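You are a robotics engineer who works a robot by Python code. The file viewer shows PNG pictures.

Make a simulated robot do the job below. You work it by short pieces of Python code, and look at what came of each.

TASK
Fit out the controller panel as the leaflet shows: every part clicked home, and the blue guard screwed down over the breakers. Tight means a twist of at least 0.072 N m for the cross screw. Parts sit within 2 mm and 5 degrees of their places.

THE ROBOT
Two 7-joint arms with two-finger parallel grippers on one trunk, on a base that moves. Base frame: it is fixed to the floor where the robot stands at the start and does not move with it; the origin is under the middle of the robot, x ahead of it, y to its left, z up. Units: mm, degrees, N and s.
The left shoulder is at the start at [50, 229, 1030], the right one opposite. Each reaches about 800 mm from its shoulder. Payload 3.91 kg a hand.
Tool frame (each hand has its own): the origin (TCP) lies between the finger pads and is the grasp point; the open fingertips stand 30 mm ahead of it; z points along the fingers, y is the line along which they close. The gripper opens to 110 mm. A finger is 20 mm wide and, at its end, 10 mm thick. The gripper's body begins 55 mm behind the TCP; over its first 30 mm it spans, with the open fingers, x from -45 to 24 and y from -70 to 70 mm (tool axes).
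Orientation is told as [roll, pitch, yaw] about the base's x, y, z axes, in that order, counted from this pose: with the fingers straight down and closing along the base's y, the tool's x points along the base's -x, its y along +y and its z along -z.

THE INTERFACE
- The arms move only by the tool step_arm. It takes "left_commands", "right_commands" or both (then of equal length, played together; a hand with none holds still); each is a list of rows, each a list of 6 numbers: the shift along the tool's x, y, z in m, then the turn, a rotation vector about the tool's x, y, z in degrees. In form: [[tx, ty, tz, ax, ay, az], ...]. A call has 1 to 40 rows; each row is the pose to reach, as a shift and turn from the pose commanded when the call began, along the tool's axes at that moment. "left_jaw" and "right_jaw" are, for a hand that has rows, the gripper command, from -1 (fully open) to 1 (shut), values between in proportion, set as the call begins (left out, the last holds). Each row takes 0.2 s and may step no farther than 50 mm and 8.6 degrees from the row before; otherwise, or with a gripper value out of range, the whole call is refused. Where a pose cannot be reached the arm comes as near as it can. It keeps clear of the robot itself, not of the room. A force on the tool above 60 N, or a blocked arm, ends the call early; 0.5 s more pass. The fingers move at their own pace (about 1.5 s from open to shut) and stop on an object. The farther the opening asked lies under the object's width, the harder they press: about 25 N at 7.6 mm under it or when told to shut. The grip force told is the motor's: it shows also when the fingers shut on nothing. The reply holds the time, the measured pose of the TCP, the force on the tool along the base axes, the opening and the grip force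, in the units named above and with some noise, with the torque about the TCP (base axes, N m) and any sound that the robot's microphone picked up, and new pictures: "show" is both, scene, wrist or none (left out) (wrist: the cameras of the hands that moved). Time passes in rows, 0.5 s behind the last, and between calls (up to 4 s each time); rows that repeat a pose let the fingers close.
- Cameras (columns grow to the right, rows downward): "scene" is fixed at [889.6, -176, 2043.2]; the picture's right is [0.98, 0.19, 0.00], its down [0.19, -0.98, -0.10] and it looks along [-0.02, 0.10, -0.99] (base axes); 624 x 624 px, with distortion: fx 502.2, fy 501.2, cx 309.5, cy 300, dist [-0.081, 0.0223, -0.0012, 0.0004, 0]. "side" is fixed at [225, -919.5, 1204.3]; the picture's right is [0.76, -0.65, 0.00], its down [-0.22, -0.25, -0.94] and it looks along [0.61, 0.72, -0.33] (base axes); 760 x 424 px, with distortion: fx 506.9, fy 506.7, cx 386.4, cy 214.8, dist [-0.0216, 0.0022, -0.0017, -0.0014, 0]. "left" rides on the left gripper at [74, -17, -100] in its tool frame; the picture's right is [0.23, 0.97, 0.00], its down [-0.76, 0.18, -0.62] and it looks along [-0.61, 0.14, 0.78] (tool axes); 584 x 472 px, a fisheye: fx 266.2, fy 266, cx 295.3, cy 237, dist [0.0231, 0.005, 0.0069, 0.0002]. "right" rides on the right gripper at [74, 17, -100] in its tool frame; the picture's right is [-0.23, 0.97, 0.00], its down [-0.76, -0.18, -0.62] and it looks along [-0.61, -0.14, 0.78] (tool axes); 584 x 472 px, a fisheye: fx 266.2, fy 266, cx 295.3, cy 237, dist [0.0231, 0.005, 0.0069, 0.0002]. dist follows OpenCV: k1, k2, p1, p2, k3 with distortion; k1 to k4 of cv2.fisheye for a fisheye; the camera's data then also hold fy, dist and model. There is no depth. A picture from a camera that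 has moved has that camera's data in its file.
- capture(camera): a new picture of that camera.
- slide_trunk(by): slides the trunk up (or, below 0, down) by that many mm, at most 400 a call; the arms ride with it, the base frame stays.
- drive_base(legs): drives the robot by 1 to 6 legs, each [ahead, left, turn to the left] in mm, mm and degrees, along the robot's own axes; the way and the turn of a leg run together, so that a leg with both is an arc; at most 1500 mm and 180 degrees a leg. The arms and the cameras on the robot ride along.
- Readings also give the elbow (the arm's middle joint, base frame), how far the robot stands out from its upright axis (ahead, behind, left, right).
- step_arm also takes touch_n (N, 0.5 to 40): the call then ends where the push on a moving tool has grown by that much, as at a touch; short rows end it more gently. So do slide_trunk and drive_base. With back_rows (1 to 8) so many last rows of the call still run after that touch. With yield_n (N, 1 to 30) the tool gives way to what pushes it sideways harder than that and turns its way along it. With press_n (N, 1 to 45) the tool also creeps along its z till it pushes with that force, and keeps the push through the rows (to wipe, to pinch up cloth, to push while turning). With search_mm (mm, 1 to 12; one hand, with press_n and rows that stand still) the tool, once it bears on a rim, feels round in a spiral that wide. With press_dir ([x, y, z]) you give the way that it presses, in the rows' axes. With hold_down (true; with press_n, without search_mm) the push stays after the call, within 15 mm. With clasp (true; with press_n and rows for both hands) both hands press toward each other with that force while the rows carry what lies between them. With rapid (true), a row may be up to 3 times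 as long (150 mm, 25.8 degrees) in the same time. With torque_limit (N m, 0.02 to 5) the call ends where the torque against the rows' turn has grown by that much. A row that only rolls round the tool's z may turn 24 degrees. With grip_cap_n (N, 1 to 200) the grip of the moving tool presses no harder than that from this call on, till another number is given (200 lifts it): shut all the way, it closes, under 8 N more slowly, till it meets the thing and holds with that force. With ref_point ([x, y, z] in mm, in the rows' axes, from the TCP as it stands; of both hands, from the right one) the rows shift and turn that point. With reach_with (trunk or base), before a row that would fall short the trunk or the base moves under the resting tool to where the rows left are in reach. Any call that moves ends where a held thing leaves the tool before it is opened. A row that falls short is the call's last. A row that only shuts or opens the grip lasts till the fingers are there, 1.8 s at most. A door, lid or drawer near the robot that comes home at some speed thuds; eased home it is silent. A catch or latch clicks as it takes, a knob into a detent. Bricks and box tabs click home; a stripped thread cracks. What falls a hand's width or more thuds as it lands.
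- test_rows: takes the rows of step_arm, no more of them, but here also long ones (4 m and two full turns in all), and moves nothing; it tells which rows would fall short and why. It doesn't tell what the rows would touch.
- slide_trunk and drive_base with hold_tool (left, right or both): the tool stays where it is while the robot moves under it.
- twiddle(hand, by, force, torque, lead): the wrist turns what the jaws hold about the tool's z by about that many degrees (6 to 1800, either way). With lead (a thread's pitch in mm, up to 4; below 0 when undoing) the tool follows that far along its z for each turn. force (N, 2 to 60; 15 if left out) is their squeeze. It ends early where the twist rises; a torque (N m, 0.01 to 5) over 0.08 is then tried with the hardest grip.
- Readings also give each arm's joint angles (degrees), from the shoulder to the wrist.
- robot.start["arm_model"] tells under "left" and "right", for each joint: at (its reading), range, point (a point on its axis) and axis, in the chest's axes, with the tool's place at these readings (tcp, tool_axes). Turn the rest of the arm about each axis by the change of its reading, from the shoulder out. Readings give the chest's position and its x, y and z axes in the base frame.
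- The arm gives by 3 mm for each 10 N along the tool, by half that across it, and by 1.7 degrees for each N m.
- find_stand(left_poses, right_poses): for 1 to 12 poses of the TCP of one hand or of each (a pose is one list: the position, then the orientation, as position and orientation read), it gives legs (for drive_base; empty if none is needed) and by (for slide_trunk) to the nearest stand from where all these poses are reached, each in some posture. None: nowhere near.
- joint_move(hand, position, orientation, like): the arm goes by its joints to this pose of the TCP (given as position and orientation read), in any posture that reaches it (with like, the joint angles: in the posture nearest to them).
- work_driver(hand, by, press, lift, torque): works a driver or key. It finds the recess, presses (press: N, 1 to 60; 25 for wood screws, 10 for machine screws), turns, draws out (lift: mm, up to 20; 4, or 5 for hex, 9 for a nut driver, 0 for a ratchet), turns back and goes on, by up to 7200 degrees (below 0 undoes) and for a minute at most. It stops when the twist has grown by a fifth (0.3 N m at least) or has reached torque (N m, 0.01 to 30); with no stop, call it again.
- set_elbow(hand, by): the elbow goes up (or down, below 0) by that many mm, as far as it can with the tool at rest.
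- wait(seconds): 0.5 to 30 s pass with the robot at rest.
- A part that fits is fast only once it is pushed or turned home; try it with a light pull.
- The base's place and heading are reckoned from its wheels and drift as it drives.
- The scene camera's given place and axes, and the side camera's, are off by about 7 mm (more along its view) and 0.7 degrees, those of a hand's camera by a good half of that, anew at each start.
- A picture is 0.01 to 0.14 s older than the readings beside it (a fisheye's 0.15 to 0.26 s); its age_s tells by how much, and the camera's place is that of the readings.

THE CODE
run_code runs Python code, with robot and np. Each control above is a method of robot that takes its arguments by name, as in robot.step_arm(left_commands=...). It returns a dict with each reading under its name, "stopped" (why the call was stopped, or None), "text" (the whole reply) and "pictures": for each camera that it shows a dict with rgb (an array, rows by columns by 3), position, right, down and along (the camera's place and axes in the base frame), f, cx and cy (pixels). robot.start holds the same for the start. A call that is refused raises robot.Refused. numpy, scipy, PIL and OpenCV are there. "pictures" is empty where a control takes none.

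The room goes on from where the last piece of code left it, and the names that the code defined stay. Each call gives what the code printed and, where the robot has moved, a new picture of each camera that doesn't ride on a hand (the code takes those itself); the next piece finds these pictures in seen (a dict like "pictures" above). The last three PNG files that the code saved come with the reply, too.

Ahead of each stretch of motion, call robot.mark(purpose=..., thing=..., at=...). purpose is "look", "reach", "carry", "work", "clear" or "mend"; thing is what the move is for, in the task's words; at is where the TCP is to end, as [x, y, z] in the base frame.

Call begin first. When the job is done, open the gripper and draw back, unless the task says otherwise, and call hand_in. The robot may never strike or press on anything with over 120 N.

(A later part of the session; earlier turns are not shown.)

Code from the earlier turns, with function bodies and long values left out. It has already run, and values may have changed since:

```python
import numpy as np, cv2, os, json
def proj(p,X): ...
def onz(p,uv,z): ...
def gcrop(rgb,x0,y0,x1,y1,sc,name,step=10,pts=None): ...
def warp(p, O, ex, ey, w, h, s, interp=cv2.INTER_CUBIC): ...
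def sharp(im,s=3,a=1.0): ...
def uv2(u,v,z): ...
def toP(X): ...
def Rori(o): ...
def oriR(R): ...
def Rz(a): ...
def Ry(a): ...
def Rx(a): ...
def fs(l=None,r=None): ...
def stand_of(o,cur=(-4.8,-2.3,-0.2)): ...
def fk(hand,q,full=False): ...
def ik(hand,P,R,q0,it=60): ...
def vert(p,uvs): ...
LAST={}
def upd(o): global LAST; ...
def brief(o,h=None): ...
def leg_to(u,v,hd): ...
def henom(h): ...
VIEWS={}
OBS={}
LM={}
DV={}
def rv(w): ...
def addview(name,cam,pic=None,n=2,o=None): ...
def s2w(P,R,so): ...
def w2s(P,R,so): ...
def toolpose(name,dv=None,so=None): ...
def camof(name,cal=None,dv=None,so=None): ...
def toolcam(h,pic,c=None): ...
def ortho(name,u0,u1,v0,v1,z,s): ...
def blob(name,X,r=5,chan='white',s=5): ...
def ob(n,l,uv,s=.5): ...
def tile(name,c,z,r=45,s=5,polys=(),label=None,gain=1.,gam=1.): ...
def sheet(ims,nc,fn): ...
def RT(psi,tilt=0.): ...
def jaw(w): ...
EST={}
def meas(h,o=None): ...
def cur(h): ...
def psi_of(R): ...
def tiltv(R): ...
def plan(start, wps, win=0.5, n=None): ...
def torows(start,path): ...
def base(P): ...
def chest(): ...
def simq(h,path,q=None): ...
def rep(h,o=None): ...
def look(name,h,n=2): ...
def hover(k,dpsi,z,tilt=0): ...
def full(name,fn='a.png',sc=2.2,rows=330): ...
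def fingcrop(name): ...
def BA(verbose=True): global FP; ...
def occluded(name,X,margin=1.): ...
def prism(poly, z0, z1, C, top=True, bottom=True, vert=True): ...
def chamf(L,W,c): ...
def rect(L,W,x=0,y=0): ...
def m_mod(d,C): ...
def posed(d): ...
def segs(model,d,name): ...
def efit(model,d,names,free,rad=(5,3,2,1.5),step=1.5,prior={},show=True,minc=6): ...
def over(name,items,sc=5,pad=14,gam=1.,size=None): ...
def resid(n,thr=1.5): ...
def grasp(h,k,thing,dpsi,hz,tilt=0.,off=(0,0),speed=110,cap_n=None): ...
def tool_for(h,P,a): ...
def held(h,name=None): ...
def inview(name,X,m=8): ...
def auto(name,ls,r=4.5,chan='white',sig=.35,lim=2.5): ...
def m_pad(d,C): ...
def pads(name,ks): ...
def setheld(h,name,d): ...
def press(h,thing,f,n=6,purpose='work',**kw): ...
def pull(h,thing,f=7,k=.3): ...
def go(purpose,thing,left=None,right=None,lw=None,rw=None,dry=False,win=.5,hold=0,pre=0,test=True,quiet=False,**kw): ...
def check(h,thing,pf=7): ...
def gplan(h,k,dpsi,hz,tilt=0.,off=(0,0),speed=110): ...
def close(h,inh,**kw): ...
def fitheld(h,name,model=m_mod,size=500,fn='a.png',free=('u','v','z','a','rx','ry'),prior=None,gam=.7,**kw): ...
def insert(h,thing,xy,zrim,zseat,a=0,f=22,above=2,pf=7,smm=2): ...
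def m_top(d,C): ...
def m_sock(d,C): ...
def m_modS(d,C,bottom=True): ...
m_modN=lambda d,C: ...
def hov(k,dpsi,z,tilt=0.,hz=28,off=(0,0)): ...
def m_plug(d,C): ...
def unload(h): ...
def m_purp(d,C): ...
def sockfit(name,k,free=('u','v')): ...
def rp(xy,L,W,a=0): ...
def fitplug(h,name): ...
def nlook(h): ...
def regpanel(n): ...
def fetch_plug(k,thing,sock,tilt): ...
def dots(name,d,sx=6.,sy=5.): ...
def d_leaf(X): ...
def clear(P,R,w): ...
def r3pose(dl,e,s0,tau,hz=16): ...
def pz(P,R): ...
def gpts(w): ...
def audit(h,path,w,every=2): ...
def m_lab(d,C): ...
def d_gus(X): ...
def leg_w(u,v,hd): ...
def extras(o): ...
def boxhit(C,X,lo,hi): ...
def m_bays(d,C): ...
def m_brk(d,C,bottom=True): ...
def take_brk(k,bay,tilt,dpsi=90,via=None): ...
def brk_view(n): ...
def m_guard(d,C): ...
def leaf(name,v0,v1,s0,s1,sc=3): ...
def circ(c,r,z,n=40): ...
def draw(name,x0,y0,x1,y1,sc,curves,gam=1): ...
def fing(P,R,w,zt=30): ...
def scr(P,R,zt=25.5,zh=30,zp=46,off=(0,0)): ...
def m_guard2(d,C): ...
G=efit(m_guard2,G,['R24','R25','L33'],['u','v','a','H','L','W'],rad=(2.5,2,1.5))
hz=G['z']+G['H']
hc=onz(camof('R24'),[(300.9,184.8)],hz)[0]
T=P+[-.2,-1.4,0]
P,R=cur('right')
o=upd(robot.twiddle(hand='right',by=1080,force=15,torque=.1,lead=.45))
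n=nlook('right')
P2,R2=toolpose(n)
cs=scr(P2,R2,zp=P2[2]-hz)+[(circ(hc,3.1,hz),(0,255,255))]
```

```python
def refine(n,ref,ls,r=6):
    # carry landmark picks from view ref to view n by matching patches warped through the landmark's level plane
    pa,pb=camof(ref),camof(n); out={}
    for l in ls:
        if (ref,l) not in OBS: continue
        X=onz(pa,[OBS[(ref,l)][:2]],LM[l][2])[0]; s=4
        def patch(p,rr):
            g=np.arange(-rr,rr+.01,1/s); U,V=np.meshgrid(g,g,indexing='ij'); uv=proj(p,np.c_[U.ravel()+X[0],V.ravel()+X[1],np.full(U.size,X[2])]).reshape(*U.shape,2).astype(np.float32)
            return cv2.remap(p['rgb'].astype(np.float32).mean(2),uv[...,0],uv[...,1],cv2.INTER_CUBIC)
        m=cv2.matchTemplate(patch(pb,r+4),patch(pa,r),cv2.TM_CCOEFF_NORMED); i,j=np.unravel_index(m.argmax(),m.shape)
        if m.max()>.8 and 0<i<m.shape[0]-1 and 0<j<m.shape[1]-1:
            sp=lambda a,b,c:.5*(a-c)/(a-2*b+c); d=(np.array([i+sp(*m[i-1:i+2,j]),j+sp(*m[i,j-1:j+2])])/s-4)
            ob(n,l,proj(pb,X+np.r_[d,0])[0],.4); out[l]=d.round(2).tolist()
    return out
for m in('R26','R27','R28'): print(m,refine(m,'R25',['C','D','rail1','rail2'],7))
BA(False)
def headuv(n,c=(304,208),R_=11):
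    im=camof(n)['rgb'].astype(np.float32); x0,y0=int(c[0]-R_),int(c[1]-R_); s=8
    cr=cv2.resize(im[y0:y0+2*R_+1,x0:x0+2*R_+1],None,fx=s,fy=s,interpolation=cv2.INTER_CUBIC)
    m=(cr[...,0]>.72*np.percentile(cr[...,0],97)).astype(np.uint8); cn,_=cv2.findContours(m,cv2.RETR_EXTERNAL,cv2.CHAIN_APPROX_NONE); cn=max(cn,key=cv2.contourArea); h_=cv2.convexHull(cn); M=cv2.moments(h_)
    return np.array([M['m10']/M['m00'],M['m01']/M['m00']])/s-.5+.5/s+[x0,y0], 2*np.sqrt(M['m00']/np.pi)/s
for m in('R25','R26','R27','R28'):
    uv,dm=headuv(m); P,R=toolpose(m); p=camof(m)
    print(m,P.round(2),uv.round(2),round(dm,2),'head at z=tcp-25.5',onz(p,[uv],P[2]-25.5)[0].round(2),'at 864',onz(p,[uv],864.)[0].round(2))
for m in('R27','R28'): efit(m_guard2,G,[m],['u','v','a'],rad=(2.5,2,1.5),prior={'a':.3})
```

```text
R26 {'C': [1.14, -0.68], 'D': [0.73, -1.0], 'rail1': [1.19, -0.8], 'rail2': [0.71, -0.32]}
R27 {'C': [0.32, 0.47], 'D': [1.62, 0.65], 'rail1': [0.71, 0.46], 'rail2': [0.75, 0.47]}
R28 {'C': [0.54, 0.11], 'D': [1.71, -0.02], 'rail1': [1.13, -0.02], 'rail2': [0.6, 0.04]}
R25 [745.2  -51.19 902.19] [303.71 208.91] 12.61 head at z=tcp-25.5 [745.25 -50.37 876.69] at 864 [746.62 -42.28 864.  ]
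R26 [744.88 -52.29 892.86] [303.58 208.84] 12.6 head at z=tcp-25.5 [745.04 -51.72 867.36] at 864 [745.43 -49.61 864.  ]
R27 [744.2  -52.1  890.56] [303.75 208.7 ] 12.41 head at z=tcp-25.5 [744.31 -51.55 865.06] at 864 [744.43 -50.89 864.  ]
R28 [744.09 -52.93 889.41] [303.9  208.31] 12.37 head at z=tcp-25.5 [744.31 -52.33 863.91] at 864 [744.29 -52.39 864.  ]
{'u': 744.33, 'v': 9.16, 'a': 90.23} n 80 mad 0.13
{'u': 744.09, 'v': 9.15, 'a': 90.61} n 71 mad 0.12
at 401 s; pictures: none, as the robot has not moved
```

```python
P,R=meas('right')
robot.mark(purpose='work',thing='cross screw',at=base(P-[0,0,.5]))
o=upd(robot.twiddle(hand='right',by=1260,force=15,torque=.12,lead=.15)); EST['right']=None; rep('right',o); extras(o)
print([l for l in o['text'].split('\n') if not l.startswith(('left','chest','robot','stands','trunk'))])
n=nlook('right'); print(refine(n,'R25',['C','D','rail1','rail2'],7)); BA(False); P2,R2=toolpose(n); print(P2.round(2))
cs=scr(P2,R2,zp=P2[2]-hz)+[(circ(hc,3.1,hz),(0,255,255))]
sheet([draw(n,280,175,325,225,14,[],.6),draw(n,280,175,325,225,14,cs,.6)],2,'b.png'); full(n,'a.png')
uv,dm=headuv(n); print(uv,dm,onz(camof(n),[uv],864.)[0].round(2)); efit(m_guard2,G,[n],['u','v','a'],rad=(2.5,2,1.5),prior={'a':.3})
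```

```text
t452.1 right P [745.34 -52.42 891.3 ] psi 18.9 z [ 0.98 -0.09] dCMD [ 0.37  0.16 -0.7 ] F [0.47 0.95 0.  ] M [-0.02 -0.01  0.  ] w 15.7 g 0.1 q [61, 40, -60, 126, 77, -111, 47]
  >> {'stopped': 'it turns too hard, or the strokes slip, at about 0.08 N m', 'fingers rolled': 776.0, 'strokes': 7}
['clock: 452.1', 'right_position: [708.9, -239.6, 891.3]', 'right_orientation: [-0.4, -0.9, 4.0]', 'right_wrist_force: [0.7, 0.8, 0.0]', 'right_mean force: [-0.14, -0.13, 0.07]', 'right_torque: [-0.02, 0.0, 0.0]', 'right_grip_width: 15.7', 'right_gripper_force: 0.1', 'right_joint angles: [60.9, 39.5, -59.6, 126.4, 76.6, -110.9, 47.1]', 'right_elbow: [515.5, -446.2, 978.1]', 'stops so far: 1', 'fingers rolled: 776.0', 'strokes: 7', 'stopped: it turns too hard, or the strokes slip, at about 0.08 N m']
R29 dis [ 1.46  0.53  1.3   0.03 -0.01 -0.27]
{'C': [-0.05, -0.43], 'rail1': [0.96, -0.92]}
[744.57 -52.01 890.29]
[301.87 203.03] 9.722044117812844 [742.49 -53.25 864.  ]
{'u': 743.84, 'v': 9.56, 'a': 91.15} n 225 mad 0.18
at 452 s; pictures: scene, side, b.png, a.png
```

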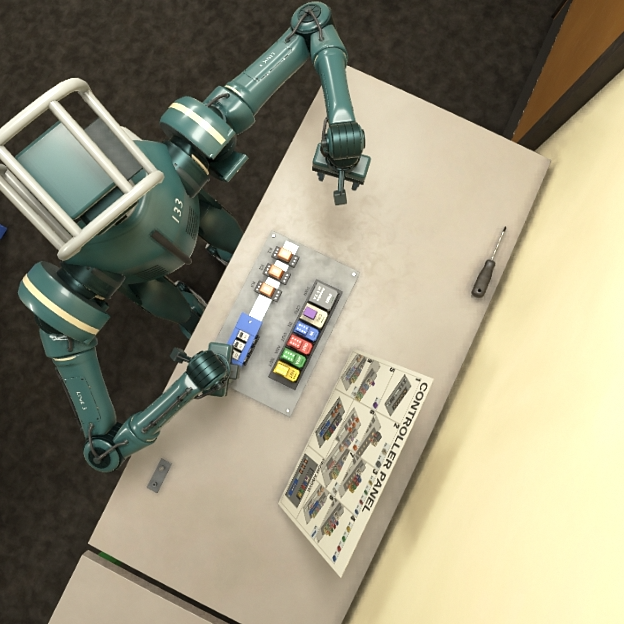

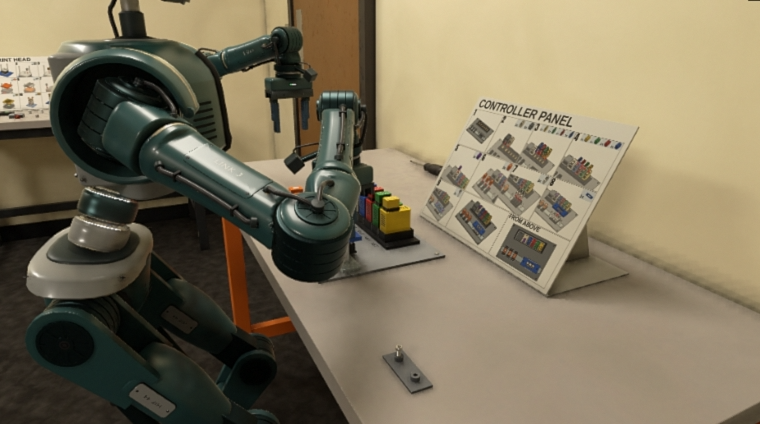

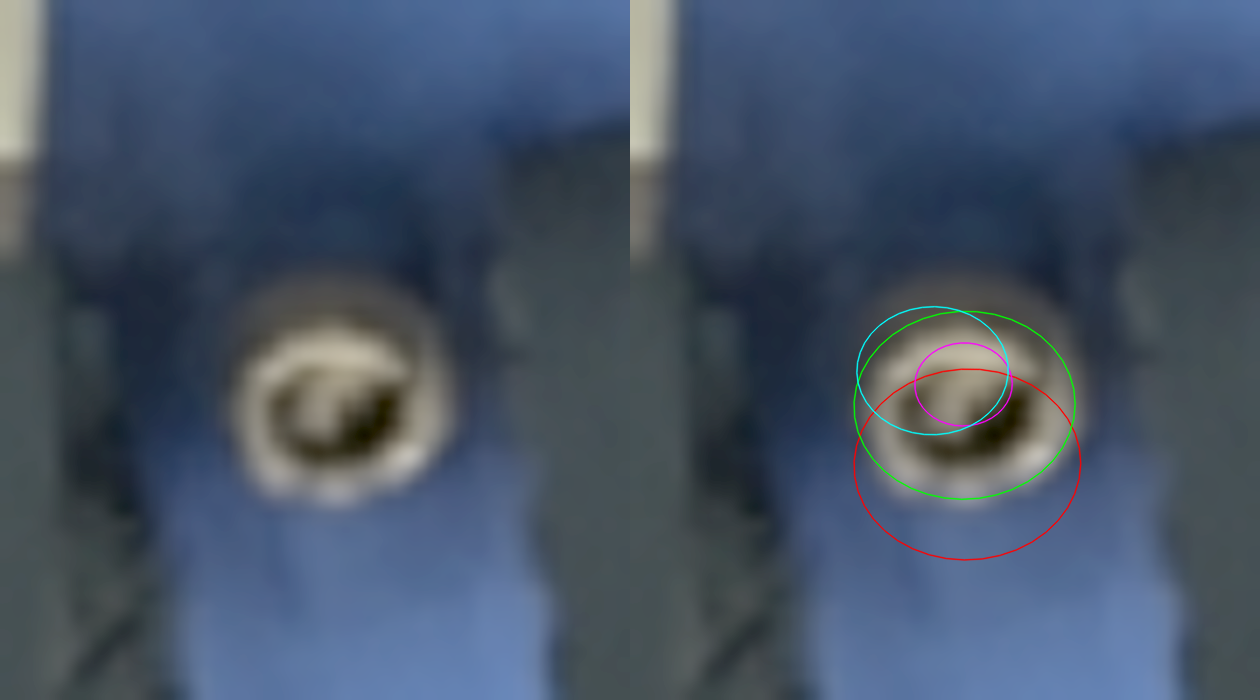

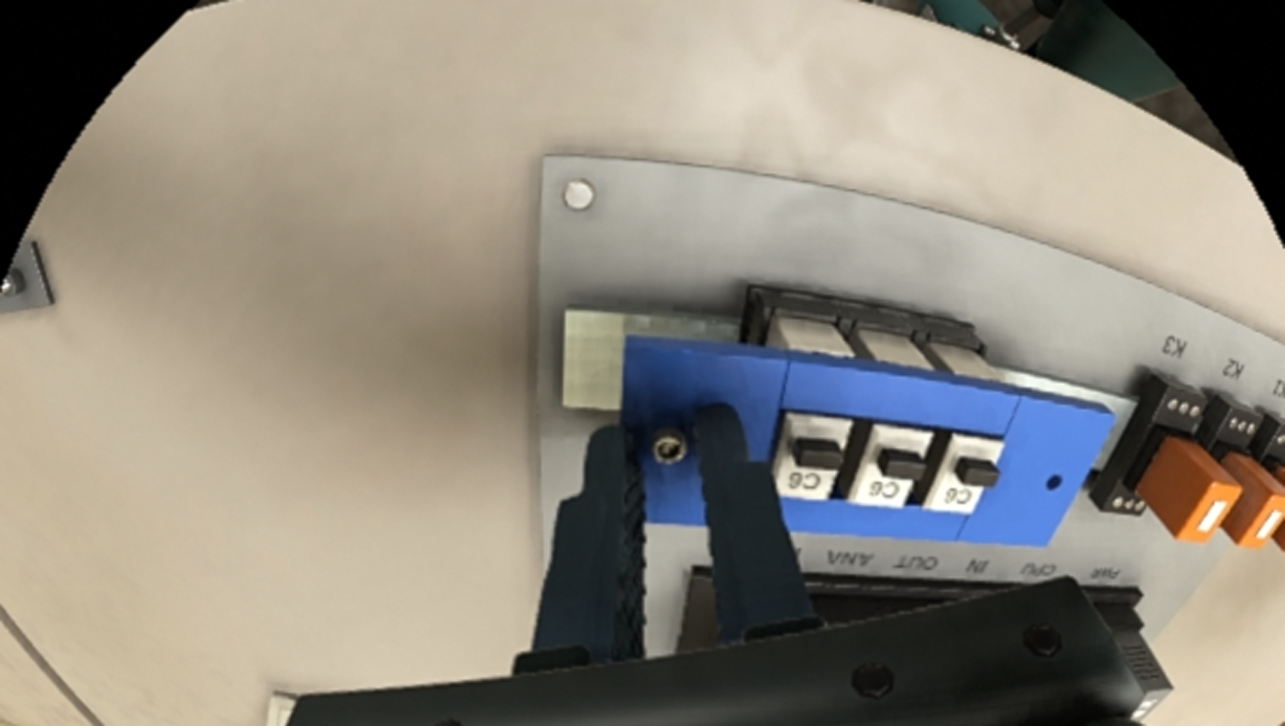

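```python
n='R29'; p=camof(n)
for l in('rail1',): OBS.pop((n,l),None)
print(auto(n,['C','K3n0','K3n1','K3n2','K3f0','K3f1','K3f2','K2n0','K2n1','K2n2'],r=3,lim=2.5)); print(auto(n,['C']))
gcrop(p['rgb'],235,60,385,215,7,'a.png',pts=proj(p,[LM[l] for l in['C','rail1','rail2']]))
gcrop(p['rgb'],430,150,584,290,7,'b.png',pts=proj(p,[LM[l] for l in['K3n0','K3n1','K3n2','K3f0','K3f1','K3f2','K2n0','K2n1','K2n2']]+[np.r_[LM['post1'][:2],hz]]))
c=robot.capture(camera='right'); print([k for k in c if k!='text'])
```

```text
[('C', [-1.5, 1.5]), ('K3n0', [-1.4, -0.2]), ('K3n1', [-1.3, -0.1]), ('K3n2', [-1.3, -0.0]), ('K3f0', [-0.9, 0.3]), ('K3f1', [-0.2, 0.5]), ('K3f2', [-0.9, 0.3]), ('K2n0', [-1.6, -0.2]), ('K2n1', [-1.0, -0.5]), ('K2n2', [-1.9, -0.4])]
[('C', [-0.2, 0.5])]
['stopped', 'taken', 'pictures']
at 452 s; pictures: a.png, b.png
```

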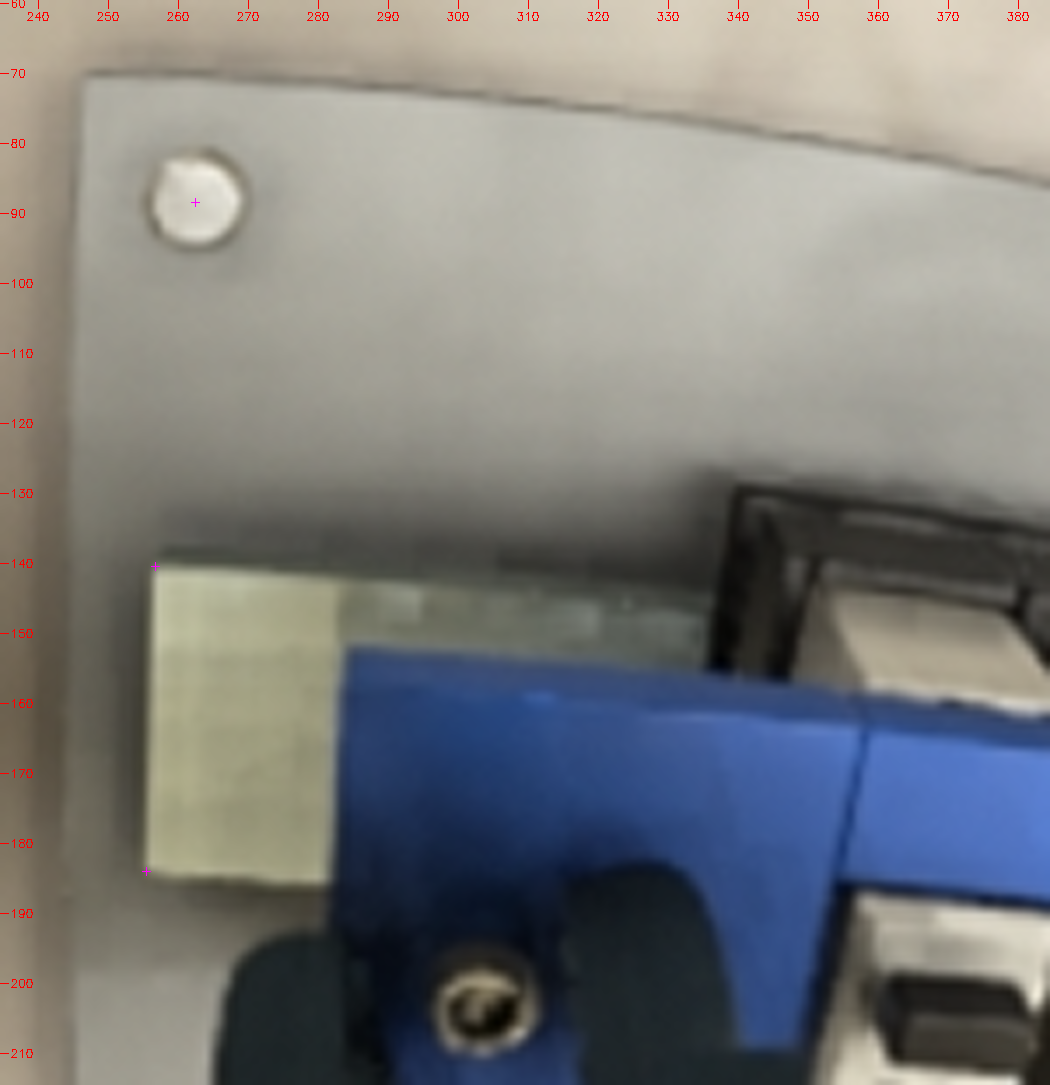

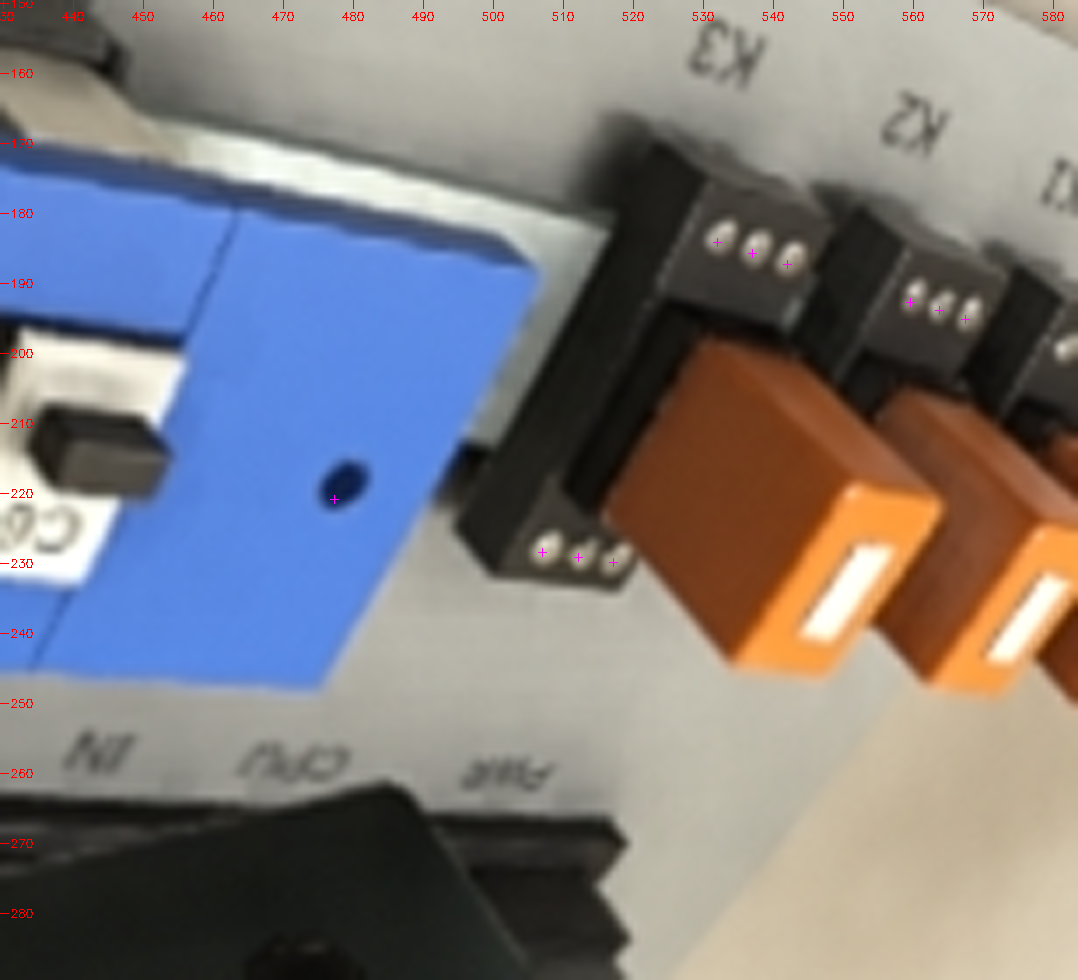

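```python
ob(n,'rail2',(256.2,140.3),.6); ob(n,'rail1',(255.3,184.7),.6); BA(False); print(resid(n,0)); P,R=toolpose(n); p=camof(n); print(P.round(2),R[:,2].round(4),DV[n].round(2), 'tip axis',(P+R[:,2]*29).round(2))
G2=efit(m_guard2,G,[n],['u','v','a','z'],rad=(2.5,2,1.5))
G2=efit(m_guard2,G,[n],['u','v','a'],rad=(2.5,2,1.5))
print('hole1',onz(p,[(478.6,218.7)],hz).round(2),LM['post1'].round(2))
for z in(861,862,863,864): print(z,onz(p,[(303.5,204.0)],z).round(2),onz(camof('R28'),[(303.9,208.3)],z).round(2))
ims=[]
for m,zt in(('R27',865.06),('R28',863.),('R29',862.)):
    c=np.array([744.35,-52.0]); cs=[(circ(c,4.5,hz),(0,255,0)),(circ(c,3.6,zt),(255,0,0))]
    ims+=[draw(m,288,190,320,222,14,cs,.6)]
sheet(ims,3,'a.png')
```

```text
{'C': [-0.4, -0.0], 'K3n0': [-0.1, 0.2], 'K3n1': [-0.0, 0.2], 'K3n2': [-0.1, 0.2], 'K3f0': [-0.0, -0.2], 'K3f1': [0.2, -0.7], 'K3f2': [-0.0, -0.1], 'K2n0': [-0.1, 0.2], 'K2n1': [0.3, -0.1], 'K2n2': [-0.2, 0.5], 'rail2': [0.8, -0.0], 'rail1': [0.6, -0.9]}
[744.95 -52.23 890.34] [ 0.02 -0.   -1.  ] [ 0.27  0.06 -0.3   0.02  0.02 -0.07] tip axis [745.44 -52.26 861.35]
{'u': 744.4, 'v': 9.32, 'a': 90.99, 'z': 850.66} n 225 mad 0.19
{'u': 744.44, 'v': 9.34, 'a': 90.99} n 224 mad 0.19
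hole1 [[743.25  71.36 858.56]] [744.34  71.48 850.7 ]
861 [[745.37 -52.22 861.  ]] [[744.85 -50.31 861.  ]]
862 [[744.73 -52.31 862.  ]] [[744.71 -50.94 862.  ]]
863 [[744.1 -52.4 863. ]] [[744.58 -51.58 863.  ]]
864 [[743.47 -52.5  864.  ]] [[744.44 -52.22 864.  ]]
at 452 s; pictures: a.png
```

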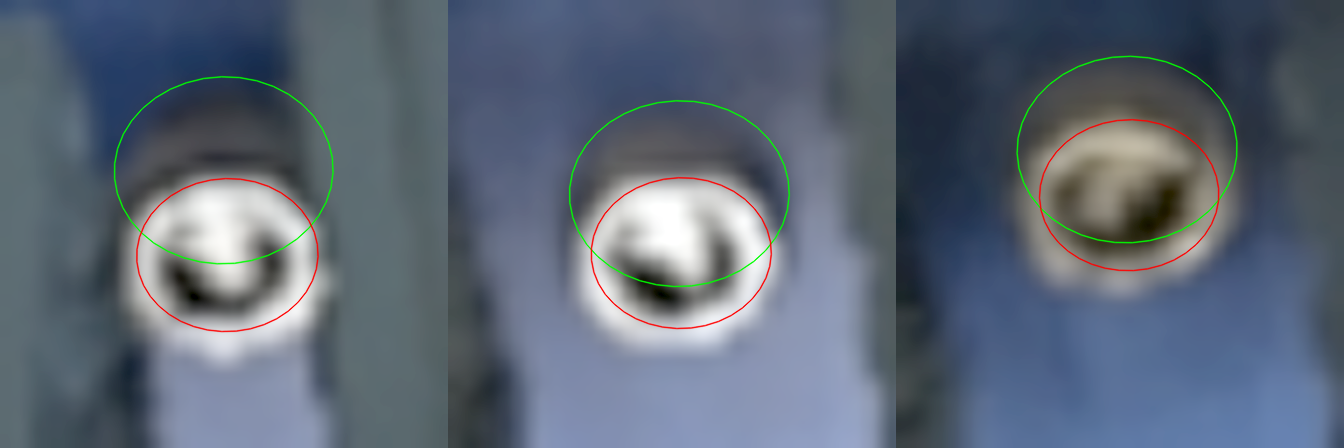

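```python
P,R=cur('right')
o=go('work','cross screw',right=[(np.array([744.5,-52.25,889.0]),RT(19,0),6)],win=.2,touch_n=2.5)
n=nlook('right'); print(refine(n,'R29',['C','rail1','rail2','K3n1','K3f1'],7)); BA(False); P2,R2=toolpose(n); print(P2.round(2),R2[:,2].round(3),(P2+R2[:,2]*29).round(2))
```

```text
t453.1 right P [743.98 -51.86 890.2 ] psi 18.9 z [0.41 0.03] dCMD [-0.52  0.39  1.2 ] F [-0.36 -0.2  -0.2 ] M [-0.02  0.01 -0.01] w 15.7 g 0.1 q [65, 41, -64, 126, 79, -107, 48]
R30 dis [-0.41 -0.84  1.07  0.1   0.01 -0.21]
{'C': [-0.2, -0.23], 'rail1': [-0.38, 0.01], 'rail2': [-0.3, 0.0], 'K3n1': [-0.48, 0.42], 'K3f1': [-0.66, -0.01]}
[744.56 -52.   889.33] [ 0.01  0.   -1.  ] [744.76 -51.95 860.33]
at 453 s; pictures: scene, side
```

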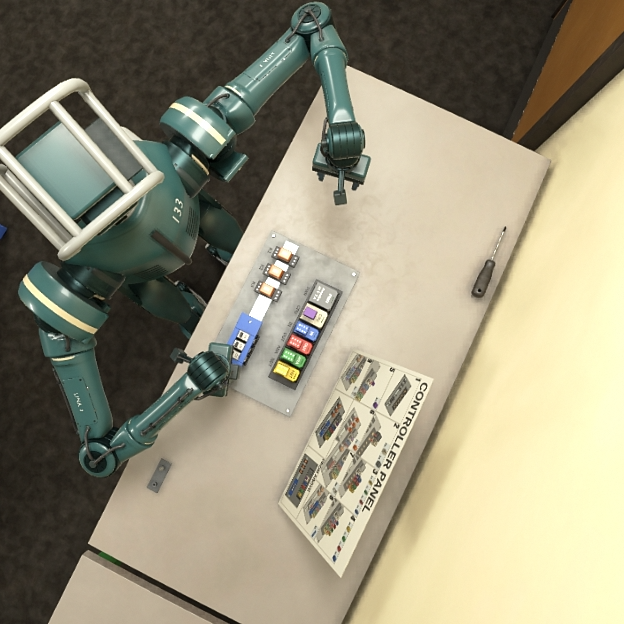

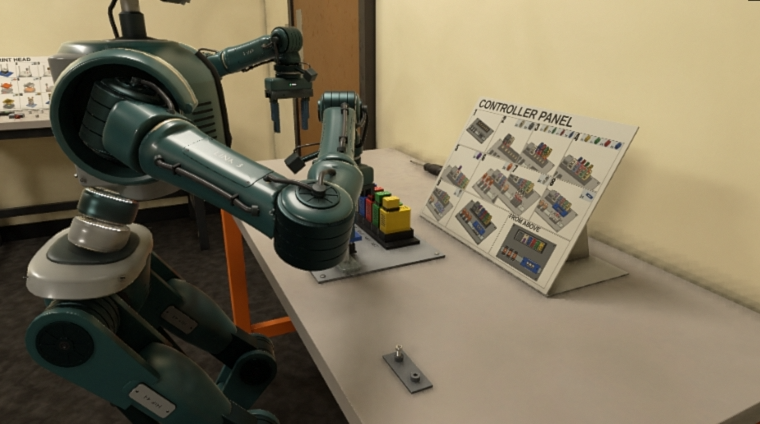

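```python
P,R=cur('right')
robot.mark(purpose='work',thing='cross screw',at=base(P))
o=upd(robot.twiddle(hand='right',by=120,force=60,torque=.14,lead=.1)); EST['right']=None; rep('right',o); extras(o)
print([l for l in o['text'].split('\n') if not l.startswith(('left','chest','robot','stands','trunk'))])
n=nlook('right'); full(n,'a.png'); print(toolpose(n)[0].round(2))
```

```text
t468.5 right P [744.55 -51.9  890.2 ] psi 19.2 z [-0.16 -0.16] dCMD [0.05 0.35 1.2 ] F [0.71 0.81 0.5 ] M [0.03 0.06 0.  ] w 14.7 g 0.0 q [64, 40, -63, 126, 79, -109, 47]
  >> {'fingers rolled': 120.0, 'strokes': 3}
['clock: 468.5', 'right_position: [708.1, -239.0, 890.2]', 'right_orientation: [-0.1, 0.2, 4.3]', 'right_wrist_force: [0.9, 0.6, 0.5]', 'right_mean force: [0.15, 0.06, -0.18]', 'right_torque: [0.04, 0.05, 0.0]', 'right_grip_width: 14.7', 'right_gripper_force: 0.0', 'right_joint angles: [63.9, 40.4, -62.9, 125.5, 78.9, -108.8, 47.2]', 'right_elbow: [514.5, -451.0, 987.4]', 'stops so far: 1', 'fingers rolled: 120.0', 'strokes: 3']
R31 dis [-0.21 -0.49  1.22  0.09  0.03 -0.11]
[744.73 -52.1  889.59]
at 469 s; pictures: scene, side, a.png
```

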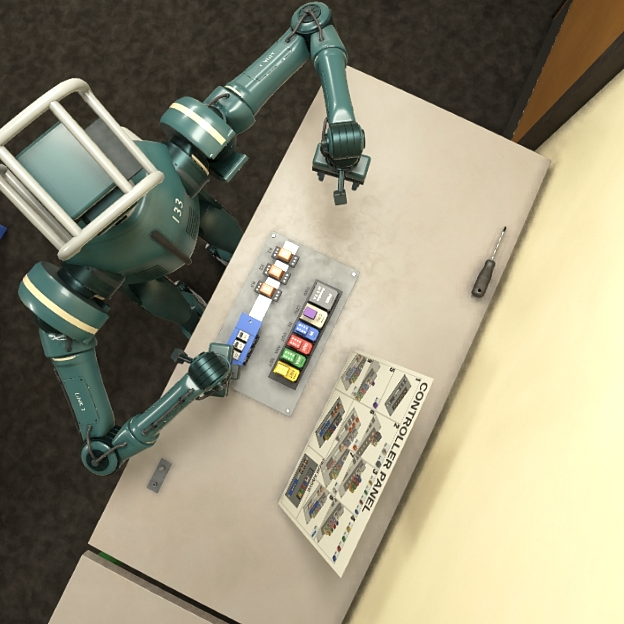

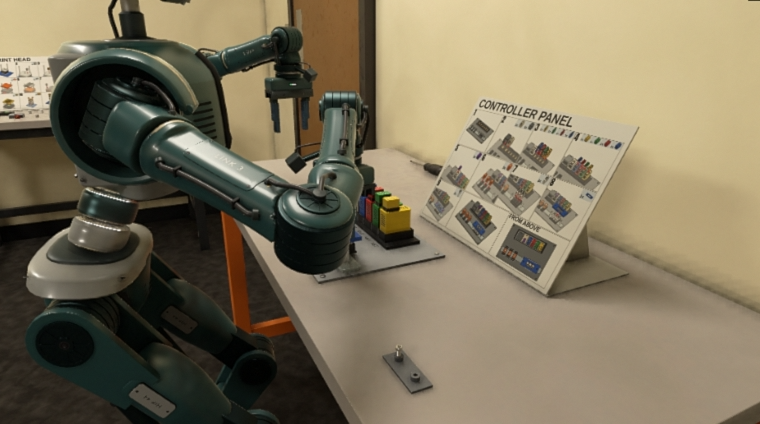

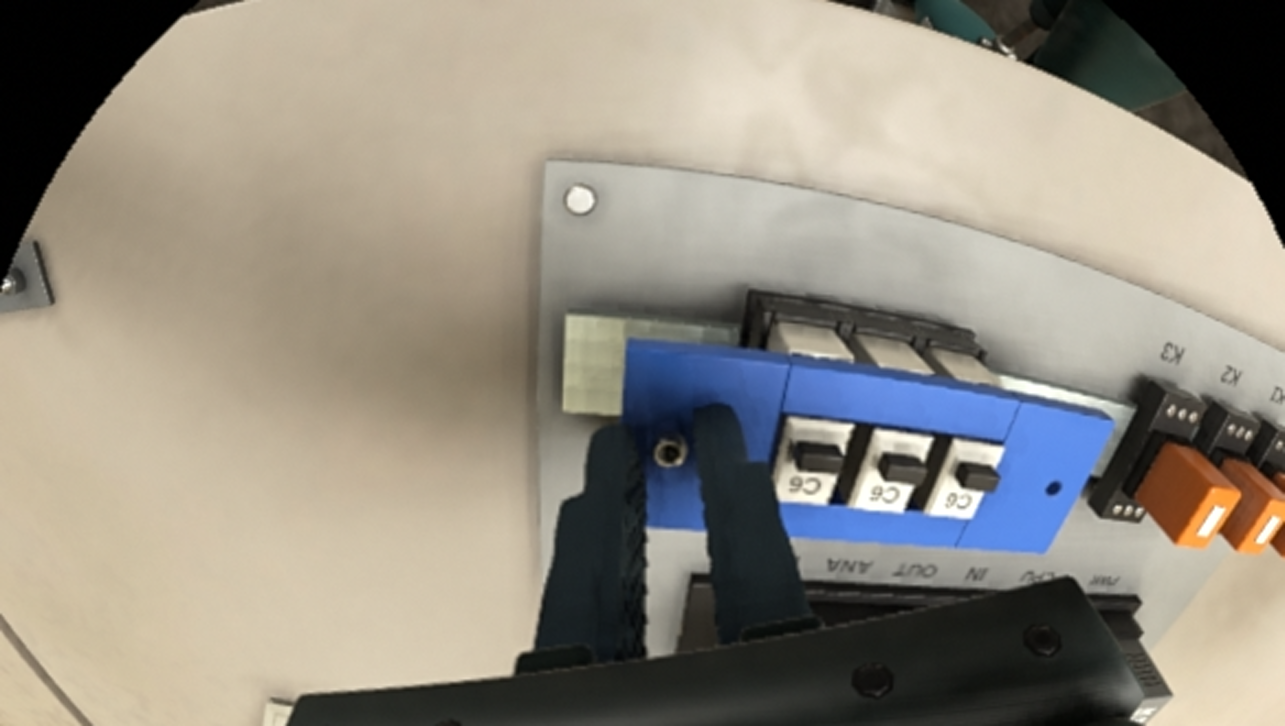

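```python
print(refine('R31','R29',['C','rail1','rail2','K3n1','K3f1'],7)); BA(False); print(toolpose('R31')[0].round(2))
c=np.array([744.45,-52.3])
def htile(m,c,z,r=7,s=30,gam=.6):
    im=ortho(m,c[0]-r,c[0]+r,c[1]-r,c[1]+r,z,s).astype(float); im=im/np.percentile(im,99.5); return (255*np.clip(im,0,1)**gam).astype(np.uint8)
sheet([htile(m,c,862.5) for m in('R29','R30','R31')],3,'a.png')
for m in('R30','R31'): efit(m_guard2,G2,[m],['u','v','a'],rad=(2.5,2,1.5))
```

```text
{'C': [-0.13, 0.07], 'rail1': [-0.12, 0.21], 'rail2': [-0.08, 0.2], 'K3n1': [-0.38, 0.26], 'K3f1': [-0.57, 0.15]}
[744.84 -52.12 889.33]
{'u': 744.09, 'v': 9.48, 'a': 91.08} n 224 mad 0.18
{'u': 744.35, 'v': 9.53, 'a': 90.91} n 222 mad 0.20
at 469 s; pictures: a.png
```

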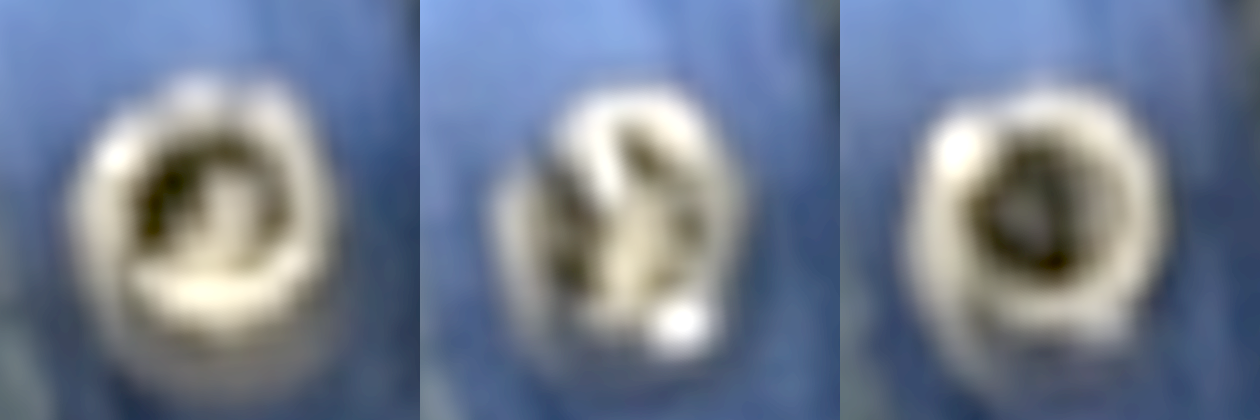

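```python
P,R=cur('right')
robot.mark(purpose='work',thing='cross screw',at=base(P))
rows=[[0,0,0,0,0,0]]+[[0,0,0,0,0,3.*k] for k in range(1,14)]
o=upd(robot.step_arm(right_commands=rows,right_jaw=1,torque_limit=.12)); EST['right']=None; rep('right',o); extras(o)
print([l for l in o['text'].split('\n') if not l.startswith(('left','chest','robot','stands','trunk'))])
```

```text
t473.5 right P [744.48 -51.92 890.1 ] psi -19.8 z [0. 0.] dCMD [-0.02  0.33  1.1 ] F [0.43 0.32 0.4 ] M [-0.    0.01  0.05] w 8.1 g 25.0 q [70, 43, -70, 126, 82, -103, 87]
['clock: 473.5', 'right_position: [708.0, -239.0, 890.1]', 'right_orientation: [0.0, 0.0, -34.7]', 'right_wrist_force: [0.5, 0.2, 0.4]', 'right_torque: [0.0, 0.01, 0.05]', 'right_grip_width: 8.1', 'right_gripper_force: 25.0', 'right_joint angles: [70.3, 42.6, -70.4, 125.6, 81.5, -103.1, 87.1]', 'right_elbow: [514.4, -461.0, 1013.2]', "right joints allow a turn about the tool's z of: [80.0, -260.0]", 'stops so far: 1']
at 473 s; pictures: scene, side
```

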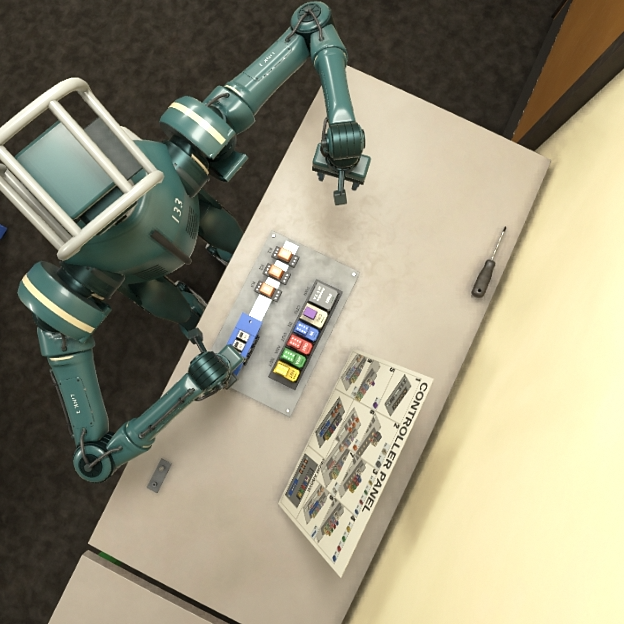

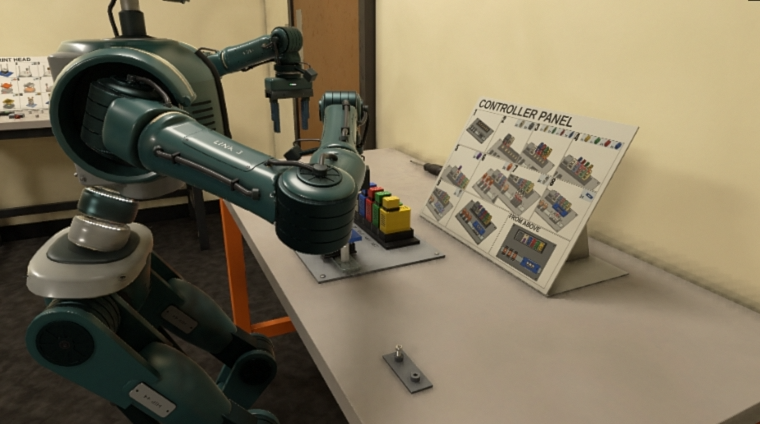

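```python
T=[];TL=[]
for i in range(6):
    o=upd(robot.wait(seconds=.5)); T.append(o['right_torque'][2]); TL.append(o['left_torque'][2])
print(T,np.mean(T),TL,o['right_mean force'])
ims=[robot.capture(camera='right')['pictures']['right']['rgb'].astype(float) for _ in range(6)]
cr=lambda im:cv2.resize(np.clip(im[192:222,289:319],0,255).astype(np.uint8),None,fx=12,fy=12,interpolation=cv2.INTER_CUBIC)
sheet([cr(i) for i in ims[:5]]+[cr(np.mean(ims,0))],3,'a.png')
```

```text
[0.03, 0.0, -0.01, -0.02, -0.03, 0.05] 0.0033333333333333335 [0.0, -0.02, -0.03, 0.01, 0.01, -0.01] [-0.38, 0.15, 0.23]
at 477 s; pictures: scene, side, a.png
```

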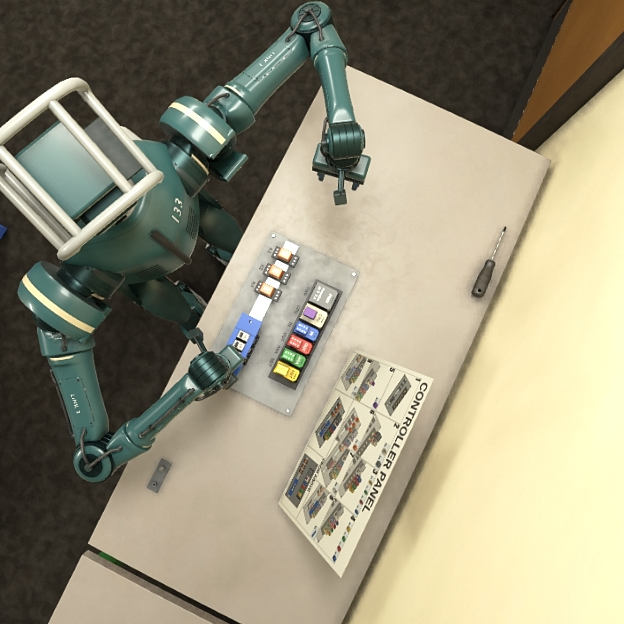

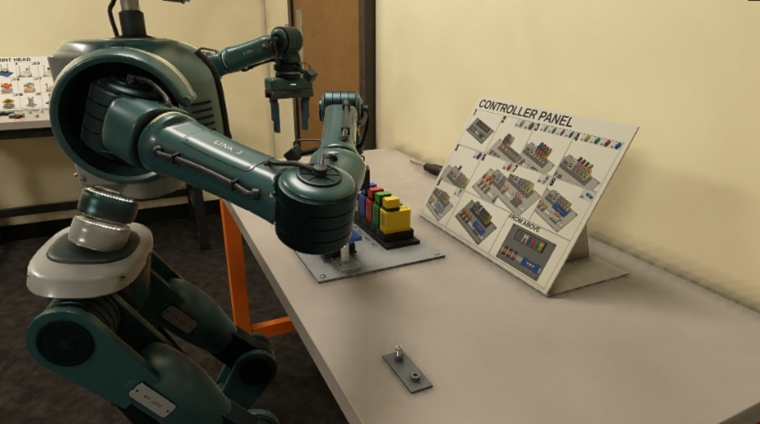

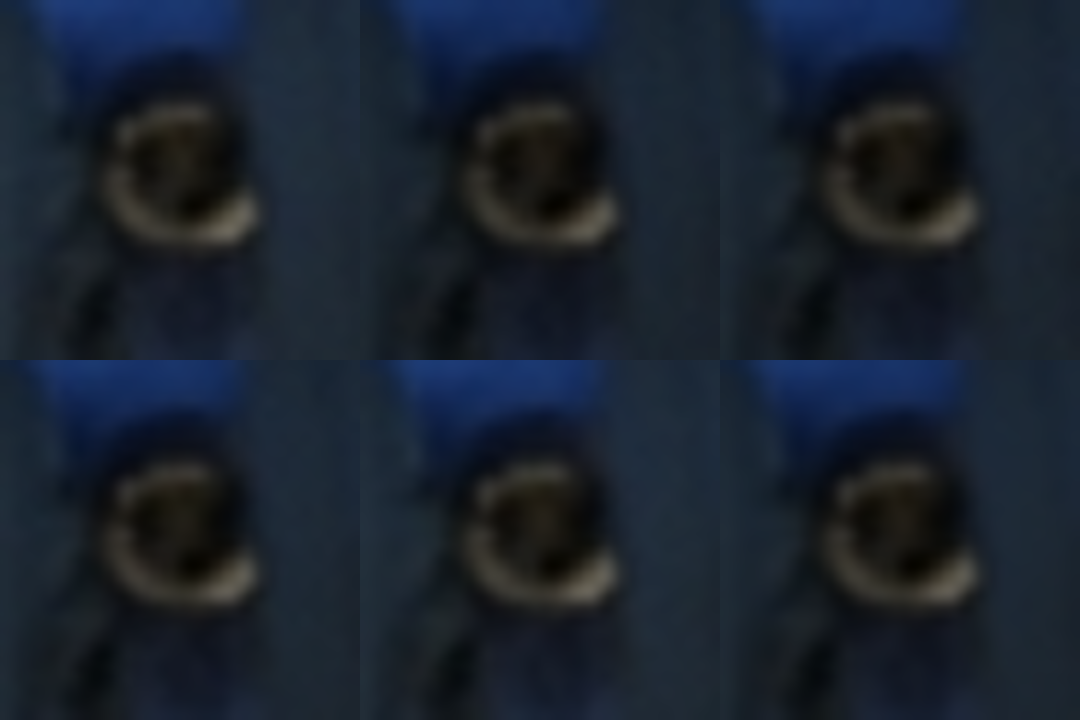

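```python
def probe(lim,step=2.,n=10,h='right'):
    a0=LAST[h+'_orientation'][2]
    robot.mark(purpose='work',thing='cross screw',at=list(LAST[h+'_position']))
    o=upd(robot.step_arm(**{h+'_commands':[[0,0,0,0,0,step*k] for k in range(1,n+1)]},torque_limit=lim)); EST[h]=None; rep(h,o); extras(o)
    print('turned %.1f'%((a0-o[h+'_orientation'][2]+180)%360-180),o['stopped']); return o
o=probe(.08)
```

```text
t480.0 right P [744.5  -52.01 890.1 ] psi -39.4 z [-0.09  0.2 ] dCMD [0.   0.24 1.1 ] F [-0.12  0.07 -1.2 ] M [ 0.01 -0.05  0.08] w 8.0 g 25.1 q [74, 44, -74, 126, 83, -100, 107]
turned 19.5 None
at 480 s; pictures: scene, side
```

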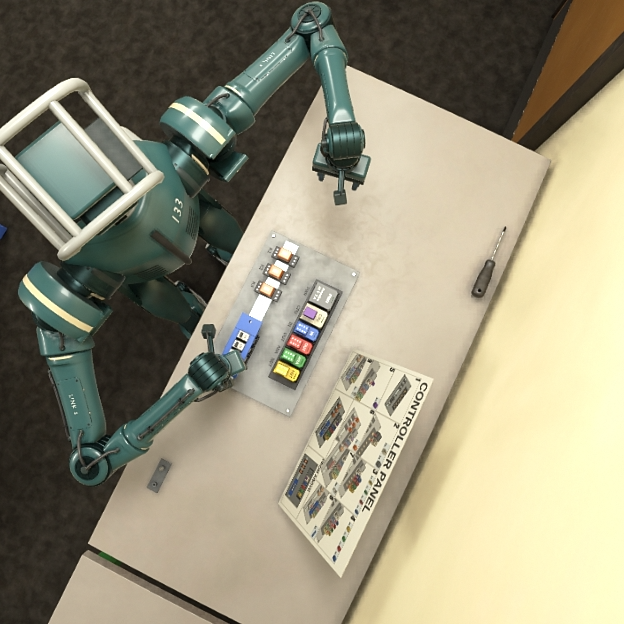

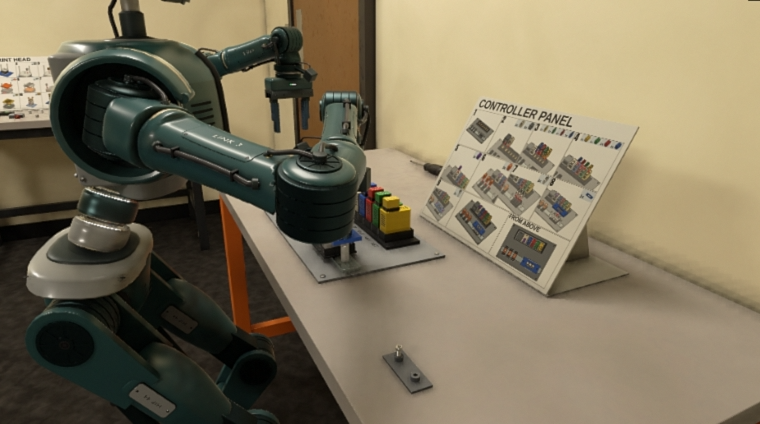

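```python
nl=nlook('left'); sc_=[]
for m in VIEWS:
    p=camof(m); c=np.array([1215,480,810.]); uv=proj(p,[c,c+[0,10,0],c+[10,0,0],c+[0,95,0]]); H,W=p['rgb'].shape[:2]
    if all(0<u<W and 0<v<H and p['rgb'][int(v),int(u)].sum()>40 for u,v in uv): sc_.append((round(abs(np.cross(uv[1]-uv[0],uv[2]-uv[0]))**.5,1),m))
print(sorted(sc_)[::-1][:10])
sheet([ortho(m,1175,1255,350,600,808,2.6) for _,m in sorted(sc_)[::-1][:8]],2,'a.png')
```

```text
L34 dis [ 1.05  1.03  0.16 -0.12 -0.03  0.23]
[(np.float64(10.0), 'L9'), (np.float64(9.3), 'L17'), (np.float64(7.5), 'L26'), (np.float64(7.2), 'L22'), (np.float64(6.8), 'L7'), (np.float64(5.2), 'L19'), (np.float64(3.9), 'SC0'), (np.float64(3.7), 'L11'), (np.float64(3.5), 'L3'), (np.float64(3.1), 'L14')]
at 480 s; pictures: a.png
```

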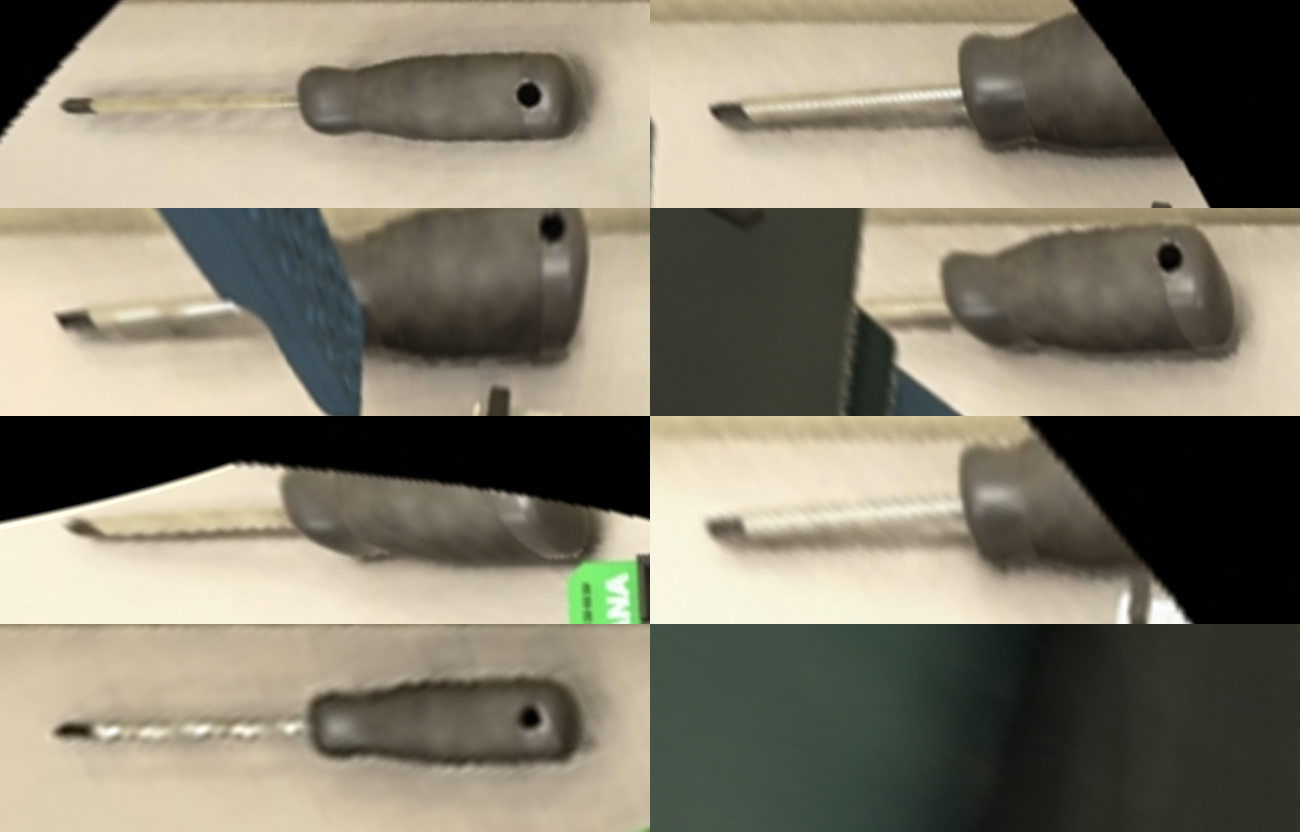

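```python
a0=LAST['right_orientation'][2]
robot.mark(purpose='work',thing='cross screw',at=list(LAST['right_position']))
o=upd(robot.step_arm(right_commands=[[0,0,0,0,0,a] for a in(3,9,18,29,41,52)],torque_limit=.09)); EST['right']=None; rep('right',o); extras(o)
print('turned %.1f'%((a0-o['right_orientation'][2]+180)%360-180),o['stopped'])
```

```text
t481.5 right P [744.55 -52.21 890.1 ] psi -91.9 z [0.11 0.2 ] dCMD [0.05 0.04 1.1 ] F [ 0.01  0.73 -0.3 ] M [0.03 0.02 0.04] w 8.1 g 25.3 q [72, 43, -72, 126, 82, -102, 159]
turned 52.5 None
at 481 s; pictures: scene, side
```

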